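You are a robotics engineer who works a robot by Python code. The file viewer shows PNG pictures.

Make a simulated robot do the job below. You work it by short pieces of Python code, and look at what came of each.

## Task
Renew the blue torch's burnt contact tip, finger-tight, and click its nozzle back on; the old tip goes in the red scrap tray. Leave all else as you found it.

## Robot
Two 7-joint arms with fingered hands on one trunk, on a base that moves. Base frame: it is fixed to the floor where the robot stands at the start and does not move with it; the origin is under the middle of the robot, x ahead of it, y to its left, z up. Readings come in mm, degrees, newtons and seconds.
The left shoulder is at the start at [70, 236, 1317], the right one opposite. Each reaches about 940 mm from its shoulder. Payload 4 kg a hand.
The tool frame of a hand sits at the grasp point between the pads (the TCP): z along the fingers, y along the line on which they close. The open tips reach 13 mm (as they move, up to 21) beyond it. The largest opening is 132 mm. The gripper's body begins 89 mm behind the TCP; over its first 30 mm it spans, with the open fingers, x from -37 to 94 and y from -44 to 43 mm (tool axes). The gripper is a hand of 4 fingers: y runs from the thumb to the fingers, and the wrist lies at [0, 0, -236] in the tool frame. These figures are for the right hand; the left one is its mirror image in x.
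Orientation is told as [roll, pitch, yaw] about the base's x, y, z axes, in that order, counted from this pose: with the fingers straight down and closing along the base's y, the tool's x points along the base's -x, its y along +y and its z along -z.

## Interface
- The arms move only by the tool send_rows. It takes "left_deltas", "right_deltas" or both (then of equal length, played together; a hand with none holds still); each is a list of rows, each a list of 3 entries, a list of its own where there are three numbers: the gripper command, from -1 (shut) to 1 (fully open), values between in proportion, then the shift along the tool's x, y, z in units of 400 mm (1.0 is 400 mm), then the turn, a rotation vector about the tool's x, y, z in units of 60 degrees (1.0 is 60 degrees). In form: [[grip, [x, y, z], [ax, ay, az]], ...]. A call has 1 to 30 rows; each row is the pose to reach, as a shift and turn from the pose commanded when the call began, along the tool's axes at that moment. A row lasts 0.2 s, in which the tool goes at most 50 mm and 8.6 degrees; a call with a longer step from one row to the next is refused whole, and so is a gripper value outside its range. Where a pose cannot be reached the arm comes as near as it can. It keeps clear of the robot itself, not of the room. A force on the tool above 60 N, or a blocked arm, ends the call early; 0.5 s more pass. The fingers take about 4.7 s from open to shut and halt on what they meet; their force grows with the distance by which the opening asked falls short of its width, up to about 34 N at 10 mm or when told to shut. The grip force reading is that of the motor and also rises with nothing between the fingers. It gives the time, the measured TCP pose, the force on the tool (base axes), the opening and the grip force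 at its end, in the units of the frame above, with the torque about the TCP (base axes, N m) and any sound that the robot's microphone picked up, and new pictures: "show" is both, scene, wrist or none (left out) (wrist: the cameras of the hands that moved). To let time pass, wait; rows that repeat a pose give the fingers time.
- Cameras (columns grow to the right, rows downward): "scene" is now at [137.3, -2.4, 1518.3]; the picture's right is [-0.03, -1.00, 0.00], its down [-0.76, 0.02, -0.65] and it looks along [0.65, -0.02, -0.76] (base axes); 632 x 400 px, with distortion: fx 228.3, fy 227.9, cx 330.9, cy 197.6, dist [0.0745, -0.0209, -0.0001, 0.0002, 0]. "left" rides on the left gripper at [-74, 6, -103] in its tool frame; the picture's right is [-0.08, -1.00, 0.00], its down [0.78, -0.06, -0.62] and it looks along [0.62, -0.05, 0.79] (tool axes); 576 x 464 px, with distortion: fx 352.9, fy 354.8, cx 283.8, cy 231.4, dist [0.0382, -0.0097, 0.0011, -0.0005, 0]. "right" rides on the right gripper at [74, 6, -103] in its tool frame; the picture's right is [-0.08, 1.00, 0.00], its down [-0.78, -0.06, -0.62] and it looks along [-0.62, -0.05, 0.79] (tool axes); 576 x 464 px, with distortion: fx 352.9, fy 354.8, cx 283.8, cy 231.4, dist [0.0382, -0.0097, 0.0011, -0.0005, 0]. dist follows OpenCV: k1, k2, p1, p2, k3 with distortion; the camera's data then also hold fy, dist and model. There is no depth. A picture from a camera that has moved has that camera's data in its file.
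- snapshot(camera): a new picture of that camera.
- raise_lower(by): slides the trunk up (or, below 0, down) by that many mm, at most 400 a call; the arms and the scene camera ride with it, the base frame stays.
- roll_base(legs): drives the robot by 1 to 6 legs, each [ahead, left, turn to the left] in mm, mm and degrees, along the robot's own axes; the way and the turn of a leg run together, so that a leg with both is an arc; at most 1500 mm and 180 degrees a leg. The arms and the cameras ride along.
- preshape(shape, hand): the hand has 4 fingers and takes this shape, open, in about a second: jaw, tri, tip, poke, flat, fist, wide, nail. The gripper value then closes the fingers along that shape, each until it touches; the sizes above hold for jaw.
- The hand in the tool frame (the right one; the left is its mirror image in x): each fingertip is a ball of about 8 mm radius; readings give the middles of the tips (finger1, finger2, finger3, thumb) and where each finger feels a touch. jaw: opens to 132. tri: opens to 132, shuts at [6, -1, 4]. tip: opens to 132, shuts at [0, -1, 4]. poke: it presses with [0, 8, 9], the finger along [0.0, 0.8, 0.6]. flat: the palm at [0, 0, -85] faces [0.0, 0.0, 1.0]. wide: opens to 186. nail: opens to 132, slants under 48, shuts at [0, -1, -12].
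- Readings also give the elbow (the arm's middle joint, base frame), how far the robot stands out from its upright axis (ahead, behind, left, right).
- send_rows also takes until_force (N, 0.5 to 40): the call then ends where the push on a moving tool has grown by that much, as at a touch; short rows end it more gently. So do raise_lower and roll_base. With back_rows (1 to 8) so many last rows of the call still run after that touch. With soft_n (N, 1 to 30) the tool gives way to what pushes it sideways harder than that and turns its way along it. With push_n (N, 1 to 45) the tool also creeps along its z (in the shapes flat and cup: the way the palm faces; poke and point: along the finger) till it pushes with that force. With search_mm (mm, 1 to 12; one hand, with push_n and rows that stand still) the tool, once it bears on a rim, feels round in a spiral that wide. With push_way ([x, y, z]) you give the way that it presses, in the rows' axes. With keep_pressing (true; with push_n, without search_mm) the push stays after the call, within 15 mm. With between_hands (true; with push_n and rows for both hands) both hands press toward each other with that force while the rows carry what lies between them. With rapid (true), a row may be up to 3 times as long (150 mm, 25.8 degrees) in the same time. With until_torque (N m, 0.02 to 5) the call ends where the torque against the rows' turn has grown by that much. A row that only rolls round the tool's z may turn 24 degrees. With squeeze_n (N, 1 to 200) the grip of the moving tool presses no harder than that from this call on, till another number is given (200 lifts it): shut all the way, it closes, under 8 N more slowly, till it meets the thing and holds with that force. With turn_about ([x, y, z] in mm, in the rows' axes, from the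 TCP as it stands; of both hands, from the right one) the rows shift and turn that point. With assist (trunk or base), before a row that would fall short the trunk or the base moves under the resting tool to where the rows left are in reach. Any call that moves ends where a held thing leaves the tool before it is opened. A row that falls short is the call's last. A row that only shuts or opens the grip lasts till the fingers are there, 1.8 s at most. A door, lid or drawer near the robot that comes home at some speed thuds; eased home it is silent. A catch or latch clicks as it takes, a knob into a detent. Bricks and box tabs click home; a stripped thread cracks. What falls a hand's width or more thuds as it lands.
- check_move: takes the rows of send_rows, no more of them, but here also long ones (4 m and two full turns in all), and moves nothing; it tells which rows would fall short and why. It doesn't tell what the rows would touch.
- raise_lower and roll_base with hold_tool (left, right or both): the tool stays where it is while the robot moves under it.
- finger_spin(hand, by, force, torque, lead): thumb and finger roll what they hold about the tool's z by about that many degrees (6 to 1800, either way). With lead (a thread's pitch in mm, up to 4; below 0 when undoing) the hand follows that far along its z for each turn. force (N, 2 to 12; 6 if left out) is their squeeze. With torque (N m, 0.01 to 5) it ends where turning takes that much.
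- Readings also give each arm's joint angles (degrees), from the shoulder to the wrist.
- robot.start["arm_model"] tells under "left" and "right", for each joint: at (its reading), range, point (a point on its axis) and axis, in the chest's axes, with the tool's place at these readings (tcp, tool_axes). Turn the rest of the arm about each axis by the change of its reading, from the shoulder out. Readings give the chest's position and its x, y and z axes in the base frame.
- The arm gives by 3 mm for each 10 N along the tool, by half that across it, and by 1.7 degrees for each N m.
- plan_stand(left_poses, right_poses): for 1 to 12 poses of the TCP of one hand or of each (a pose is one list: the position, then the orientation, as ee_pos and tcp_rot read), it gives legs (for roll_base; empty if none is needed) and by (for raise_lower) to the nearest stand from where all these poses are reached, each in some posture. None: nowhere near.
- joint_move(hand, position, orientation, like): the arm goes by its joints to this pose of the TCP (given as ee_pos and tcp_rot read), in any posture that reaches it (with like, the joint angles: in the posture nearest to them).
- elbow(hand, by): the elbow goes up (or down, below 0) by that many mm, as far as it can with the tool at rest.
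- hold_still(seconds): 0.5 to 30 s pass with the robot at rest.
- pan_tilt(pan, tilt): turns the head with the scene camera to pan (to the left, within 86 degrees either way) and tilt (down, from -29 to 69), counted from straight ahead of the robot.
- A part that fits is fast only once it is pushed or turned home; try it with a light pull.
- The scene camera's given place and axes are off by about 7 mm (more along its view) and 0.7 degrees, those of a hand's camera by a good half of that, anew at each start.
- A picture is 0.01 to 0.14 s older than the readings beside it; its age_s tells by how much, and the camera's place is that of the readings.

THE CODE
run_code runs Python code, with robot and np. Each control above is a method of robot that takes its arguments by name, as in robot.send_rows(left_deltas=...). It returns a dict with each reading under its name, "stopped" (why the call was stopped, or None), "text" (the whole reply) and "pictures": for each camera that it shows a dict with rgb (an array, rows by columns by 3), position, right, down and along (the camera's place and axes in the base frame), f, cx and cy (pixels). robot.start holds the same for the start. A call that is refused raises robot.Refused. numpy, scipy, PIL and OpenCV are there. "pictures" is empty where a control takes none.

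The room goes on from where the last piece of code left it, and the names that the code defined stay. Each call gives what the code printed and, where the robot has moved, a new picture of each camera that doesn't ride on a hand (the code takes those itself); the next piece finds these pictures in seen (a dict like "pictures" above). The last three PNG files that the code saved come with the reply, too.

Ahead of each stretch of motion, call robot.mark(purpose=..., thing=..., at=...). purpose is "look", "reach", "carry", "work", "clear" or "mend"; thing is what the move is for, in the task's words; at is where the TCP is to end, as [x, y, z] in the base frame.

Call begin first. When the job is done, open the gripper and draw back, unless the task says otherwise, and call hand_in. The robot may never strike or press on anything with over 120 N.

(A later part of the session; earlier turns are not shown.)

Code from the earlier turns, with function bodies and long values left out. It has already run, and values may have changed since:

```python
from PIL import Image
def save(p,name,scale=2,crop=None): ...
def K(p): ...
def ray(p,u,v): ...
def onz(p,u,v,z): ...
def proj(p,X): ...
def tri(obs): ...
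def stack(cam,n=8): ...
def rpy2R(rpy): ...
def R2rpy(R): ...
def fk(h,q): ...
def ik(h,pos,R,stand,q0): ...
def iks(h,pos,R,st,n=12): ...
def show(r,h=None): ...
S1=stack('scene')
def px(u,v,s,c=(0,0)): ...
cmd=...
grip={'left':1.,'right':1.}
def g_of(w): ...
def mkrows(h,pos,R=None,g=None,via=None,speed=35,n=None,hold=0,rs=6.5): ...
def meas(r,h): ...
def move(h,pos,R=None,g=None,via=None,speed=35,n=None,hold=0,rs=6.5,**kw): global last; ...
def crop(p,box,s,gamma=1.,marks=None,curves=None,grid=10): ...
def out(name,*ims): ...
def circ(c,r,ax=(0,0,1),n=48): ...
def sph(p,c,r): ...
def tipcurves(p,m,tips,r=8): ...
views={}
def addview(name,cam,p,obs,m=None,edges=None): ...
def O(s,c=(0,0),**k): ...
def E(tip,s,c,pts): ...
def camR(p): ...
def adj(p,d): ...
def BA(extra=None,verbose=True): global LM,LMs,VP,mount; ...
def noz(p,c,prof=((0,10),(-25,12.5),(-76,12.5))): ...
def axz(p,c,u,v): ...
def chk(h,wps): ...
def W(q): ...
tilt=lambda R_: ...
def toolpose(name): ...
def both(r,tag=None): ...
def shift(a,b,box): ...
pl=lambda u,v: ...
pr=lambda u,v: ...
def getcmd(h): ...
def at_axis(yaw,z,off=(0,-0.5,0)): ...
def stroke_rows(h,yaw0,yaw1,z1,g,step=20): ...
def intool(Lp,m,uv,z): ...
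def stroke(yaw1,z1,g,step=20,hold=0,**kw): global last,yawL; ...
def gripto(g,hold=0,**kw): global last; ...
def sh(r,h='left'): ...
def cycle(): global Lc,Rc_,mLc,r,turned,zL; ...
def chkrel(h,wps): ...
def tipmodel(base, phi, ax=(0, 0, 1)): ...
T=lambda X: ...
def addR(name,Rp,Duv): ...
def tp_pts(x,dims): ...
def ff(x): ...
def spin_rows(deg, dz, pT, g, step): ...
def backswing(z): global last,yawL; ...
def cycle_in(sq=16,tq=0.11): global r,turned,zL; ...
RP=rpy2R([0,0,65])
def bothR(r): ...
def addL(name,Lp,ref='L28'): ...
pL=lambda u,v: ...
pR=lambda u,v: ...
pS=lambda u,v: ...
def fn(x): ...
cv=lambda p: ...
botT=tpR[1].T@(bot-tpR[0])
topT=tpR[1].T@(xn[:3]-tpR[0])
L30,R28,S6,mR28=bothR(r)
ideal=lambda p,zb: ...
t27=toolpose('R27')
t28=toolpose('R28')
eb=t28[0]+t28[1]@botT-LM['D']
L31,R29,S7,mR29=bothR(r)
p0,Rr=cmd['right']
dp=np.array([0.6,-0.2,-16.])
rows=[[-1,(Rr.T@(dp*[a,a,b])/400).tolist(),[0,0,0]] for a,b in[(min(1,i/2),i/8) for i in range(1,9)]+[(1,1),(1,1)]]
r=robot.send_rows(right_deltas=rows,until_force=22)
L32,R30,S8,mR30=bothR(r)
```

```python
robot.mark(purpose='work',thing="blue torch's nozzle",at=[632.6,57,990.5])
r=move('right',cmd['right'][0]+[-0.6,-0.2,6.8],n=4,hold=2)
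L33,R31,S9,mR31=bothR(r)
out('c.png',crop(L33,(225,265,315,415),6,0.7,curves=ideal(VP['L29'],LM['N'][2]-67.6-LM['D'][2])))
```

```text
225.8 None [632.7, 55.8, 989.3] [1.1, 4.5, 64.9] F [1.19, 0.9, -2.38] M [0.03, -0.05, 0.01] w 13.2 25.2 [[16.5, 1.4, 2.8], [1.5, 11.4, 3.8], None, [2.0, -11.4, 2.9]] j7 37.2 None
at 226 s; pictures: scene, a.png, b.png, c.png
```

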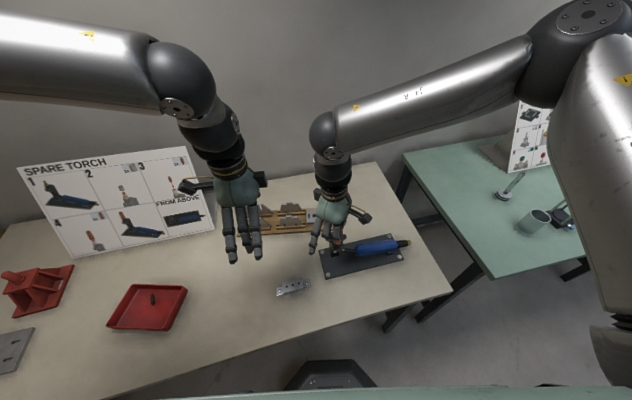

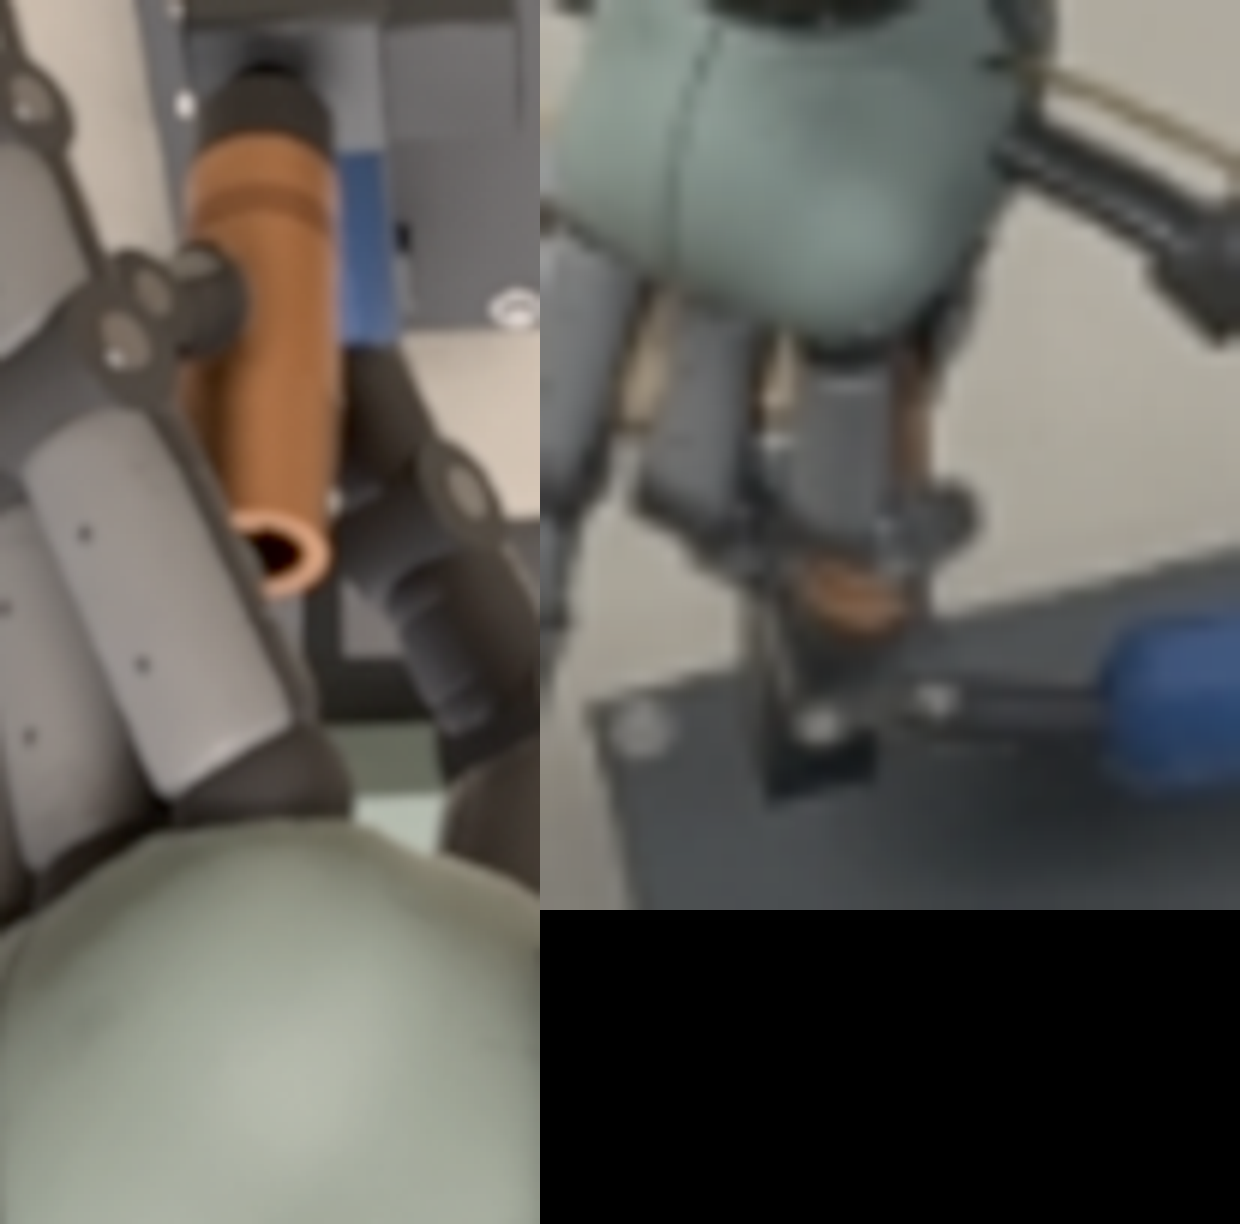

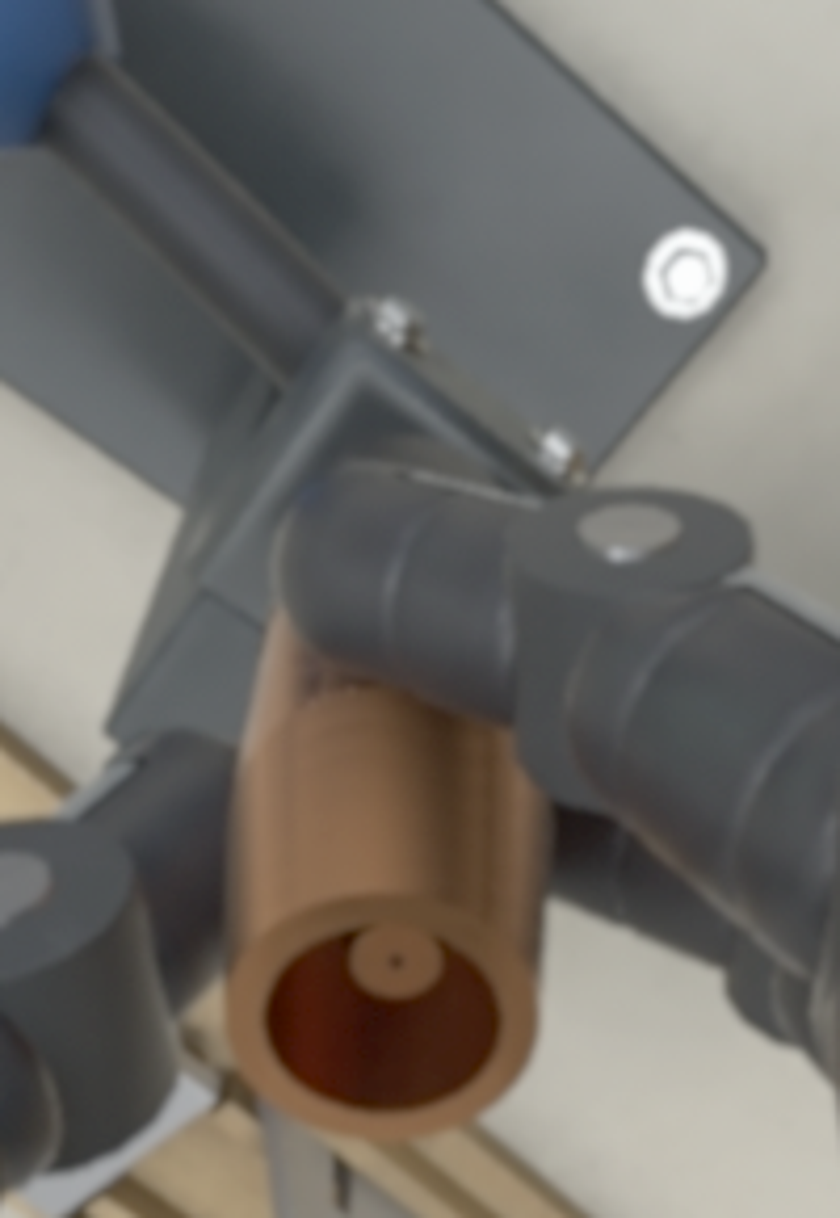

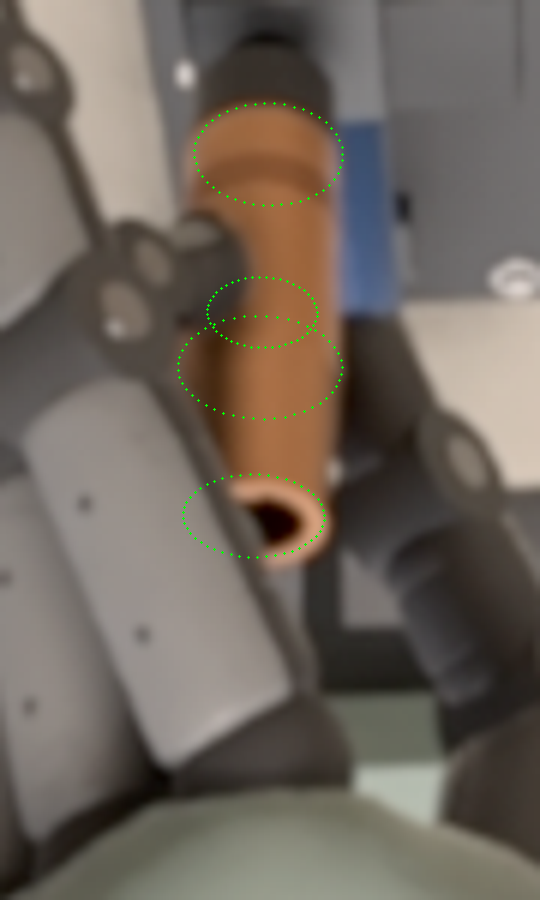

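```python
r=move('right',cmd['right'][0]+[0,0,1.3],n=1,hold=2)
L34=stack('left')
out('c.png',crop(L33,(225,265,315,375),8,0.7),crop(L34,(225,265,315,375),8,0.7));print(shift(L33,L34,(255,274,285,298)))
```

```text
226.5 None [632.8, 55.7, 989.7] [1.2, 4.5, 64.9] F [-0.07, 0.98, -6.13] M [0.04, -0.03, 0.04] w 13.2 25.1 [[16.8, 1.7, 2.7], [1.2, 12.5, 3.9], None, [2.2, -10.8, 2.3]] j7 37.1 None
[-0.   -0.01]
at 227 s; pictures: scene, c.png
```

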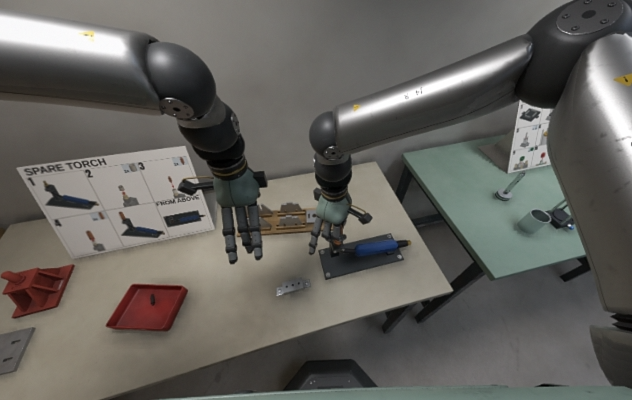

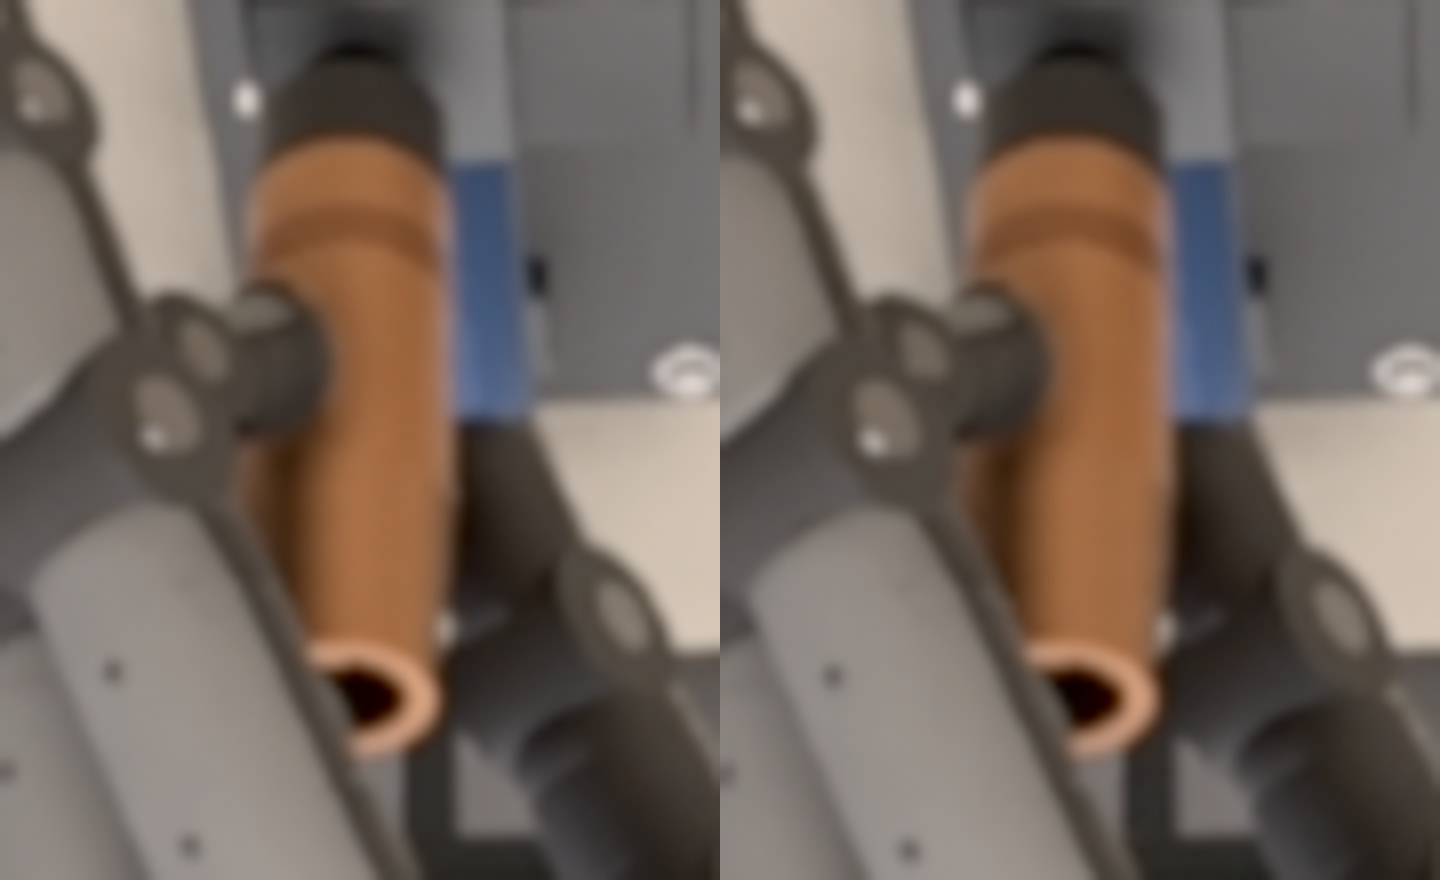

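```python
tgt=[600,-110,1120]
robot.mark(purpose='clear',thing="blue torch's nozzle",at=tgt)
r=robot.send_rows(right_deltas=[[g_of(56),[0,0,0],[0,0,0]]]);grip['right']=g_of(56);sh(r,'right');print(r['right_fingertips'])
if r['right_fingertips'][0][1]<22:
    r=robot.send_rows(right_deltas=[[g_of(56),[0,0,0],[0,0,0]]]*3);sh(r,'right');print(r['right_fingertips'])
assert not r.get('right_touch')
p0=cmd['right'][0];via=[p0+[0,0,110],p0+[0,-10,130]]
rows,_,_=mkrows('right',tgt,RP,1,via=via)
c=robot.check_move(right_deltas=rows)['text'];print(c);assert 'every row' in c
r=move('right',tgt,RP,1,via=via,speed=30)
L35=stack('left');S10=stack('scene')
out('a.png',crop(L35,(225,250,315,375),7,0.7),crop(S10,(315,215,365,265),12,0.7))
out('b.png',crop(S10,(315,215,365,265),14,0.7),crop(S1,(315,215,365,265),14,0.7))
Image.fromarray(np.vstack([crop(S10,(0,180,460,360),3.3),crop(S1,(0,180,460,360),3.3)])).save('c.png')
print(shift(S1,S10,(331,223,346,248)),shift(S1,S10,(318,262,340,282)))
```

```text
229.4 None [633.0, 55.6, 989.6] [1.2, 4.6, 64.9] F [-0.17, -0.41, -0.35] M [-0.02, -0.03, -0.04] w 55.8 0.0 None j7 37.0 None
[[23.4, 35.5, 5.0], [0.5, 36.5, 5.6], [-23.0, 99.7, -9.9], [0.1, -37.1, 3.9]]
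every row is in reach
right fingertips at the last pose, as now bent (base frame): [[557.0, -115.0, 1115.0], [566.0, -94.0, 1115.0], [519.0, -46.0, 1130.0], [633.0, -125.0, 1117.0]]
232.1 None [598.9, -110.8, 1121.7] [0.0, 0.1, 65.0] F [0.2, -0.5, -0.6] M [0.04, -0.03, 0.02] w 131.3 0.1 None j7 31.5 None
[-0.25 -1.33] [-0.37 -0.99]
at 232 s; pictures: scene, a.png, b.png, c.png
```

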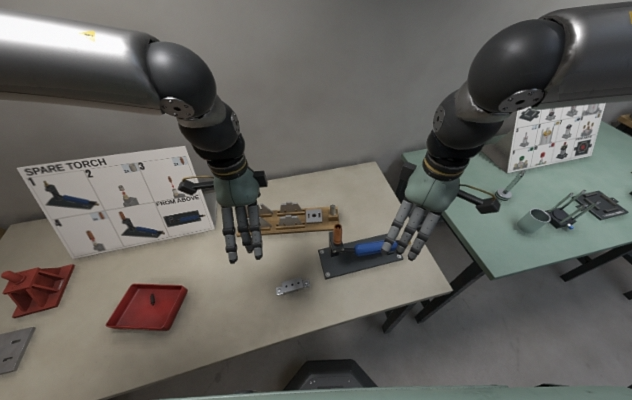

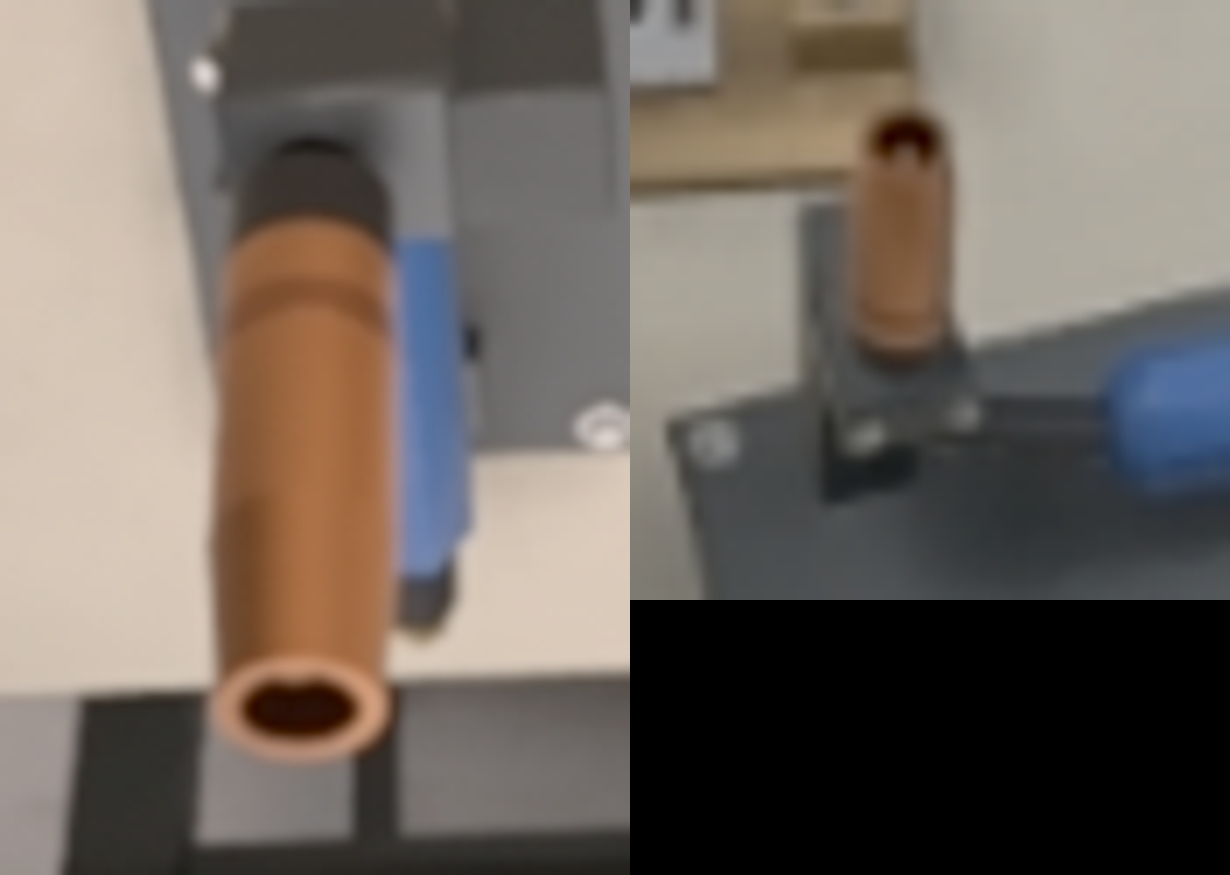

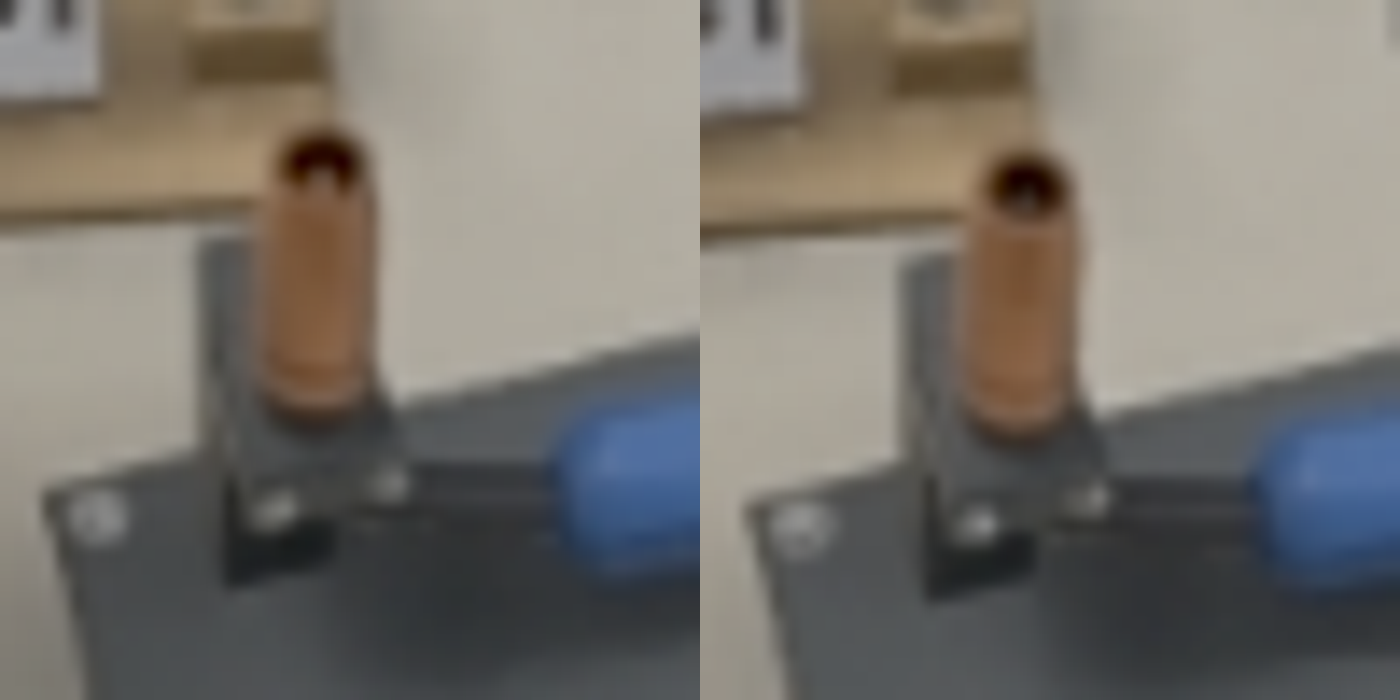

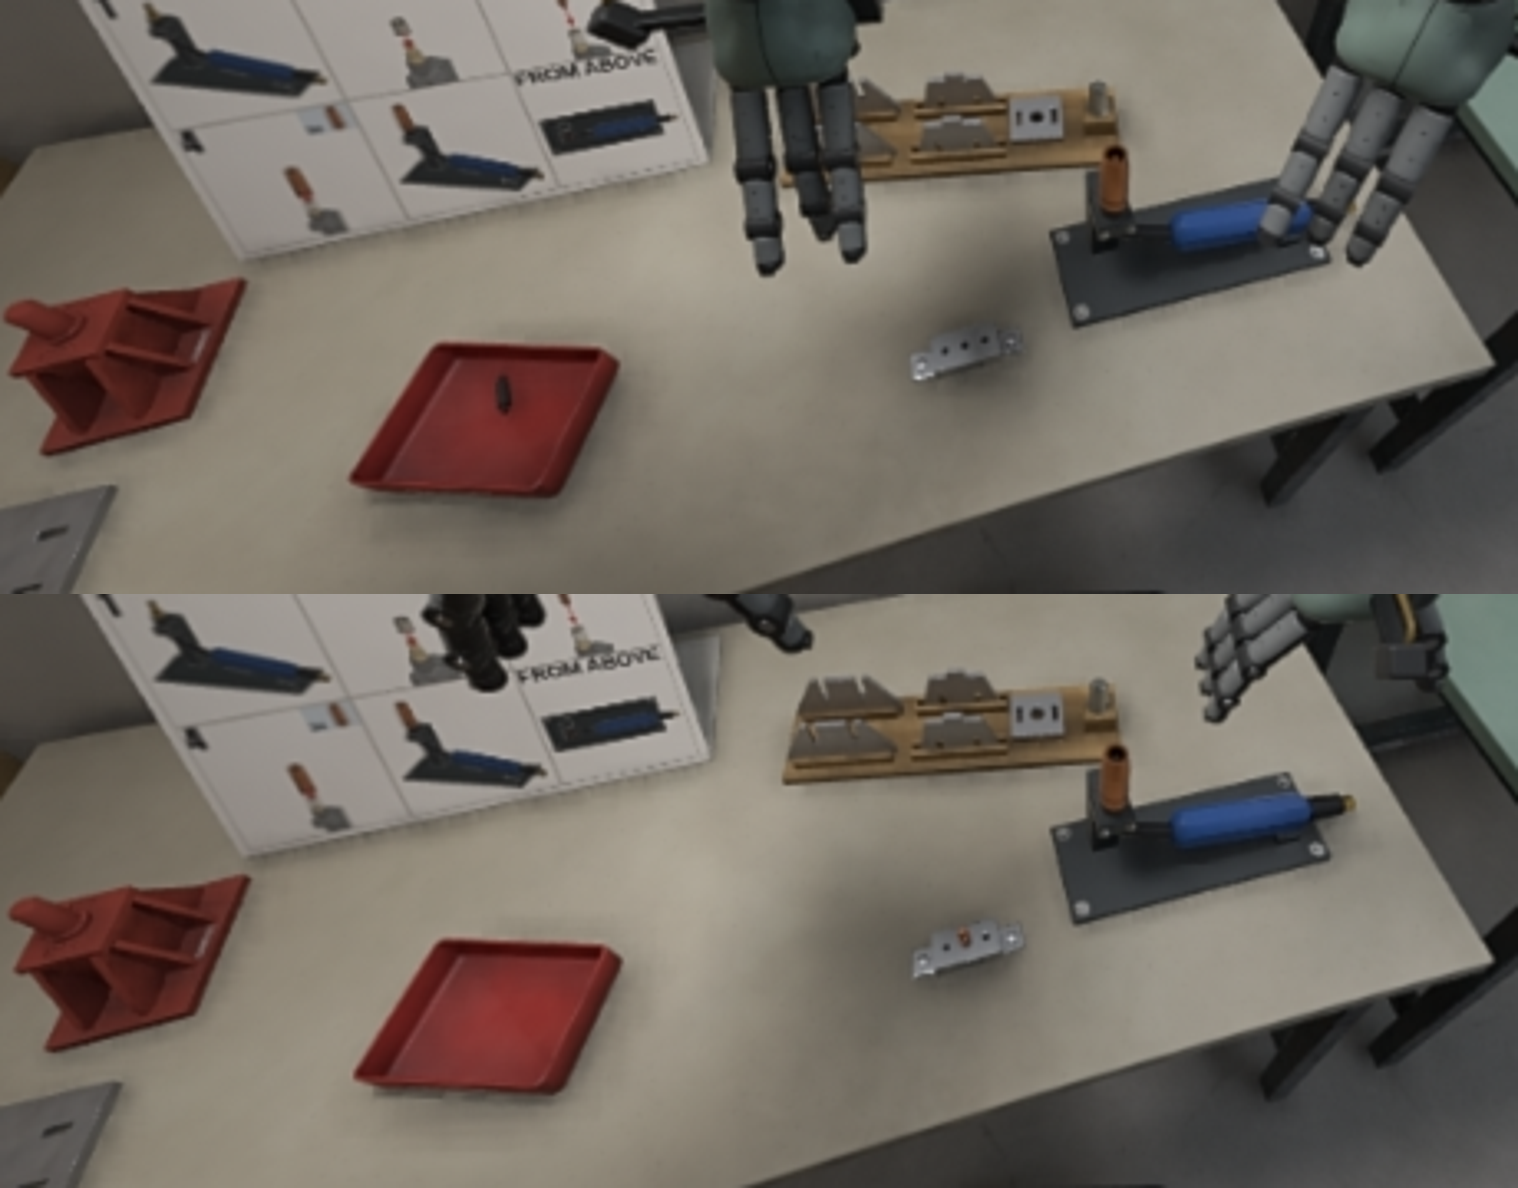

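Request:
hand_in()

```text
Handed in.
```

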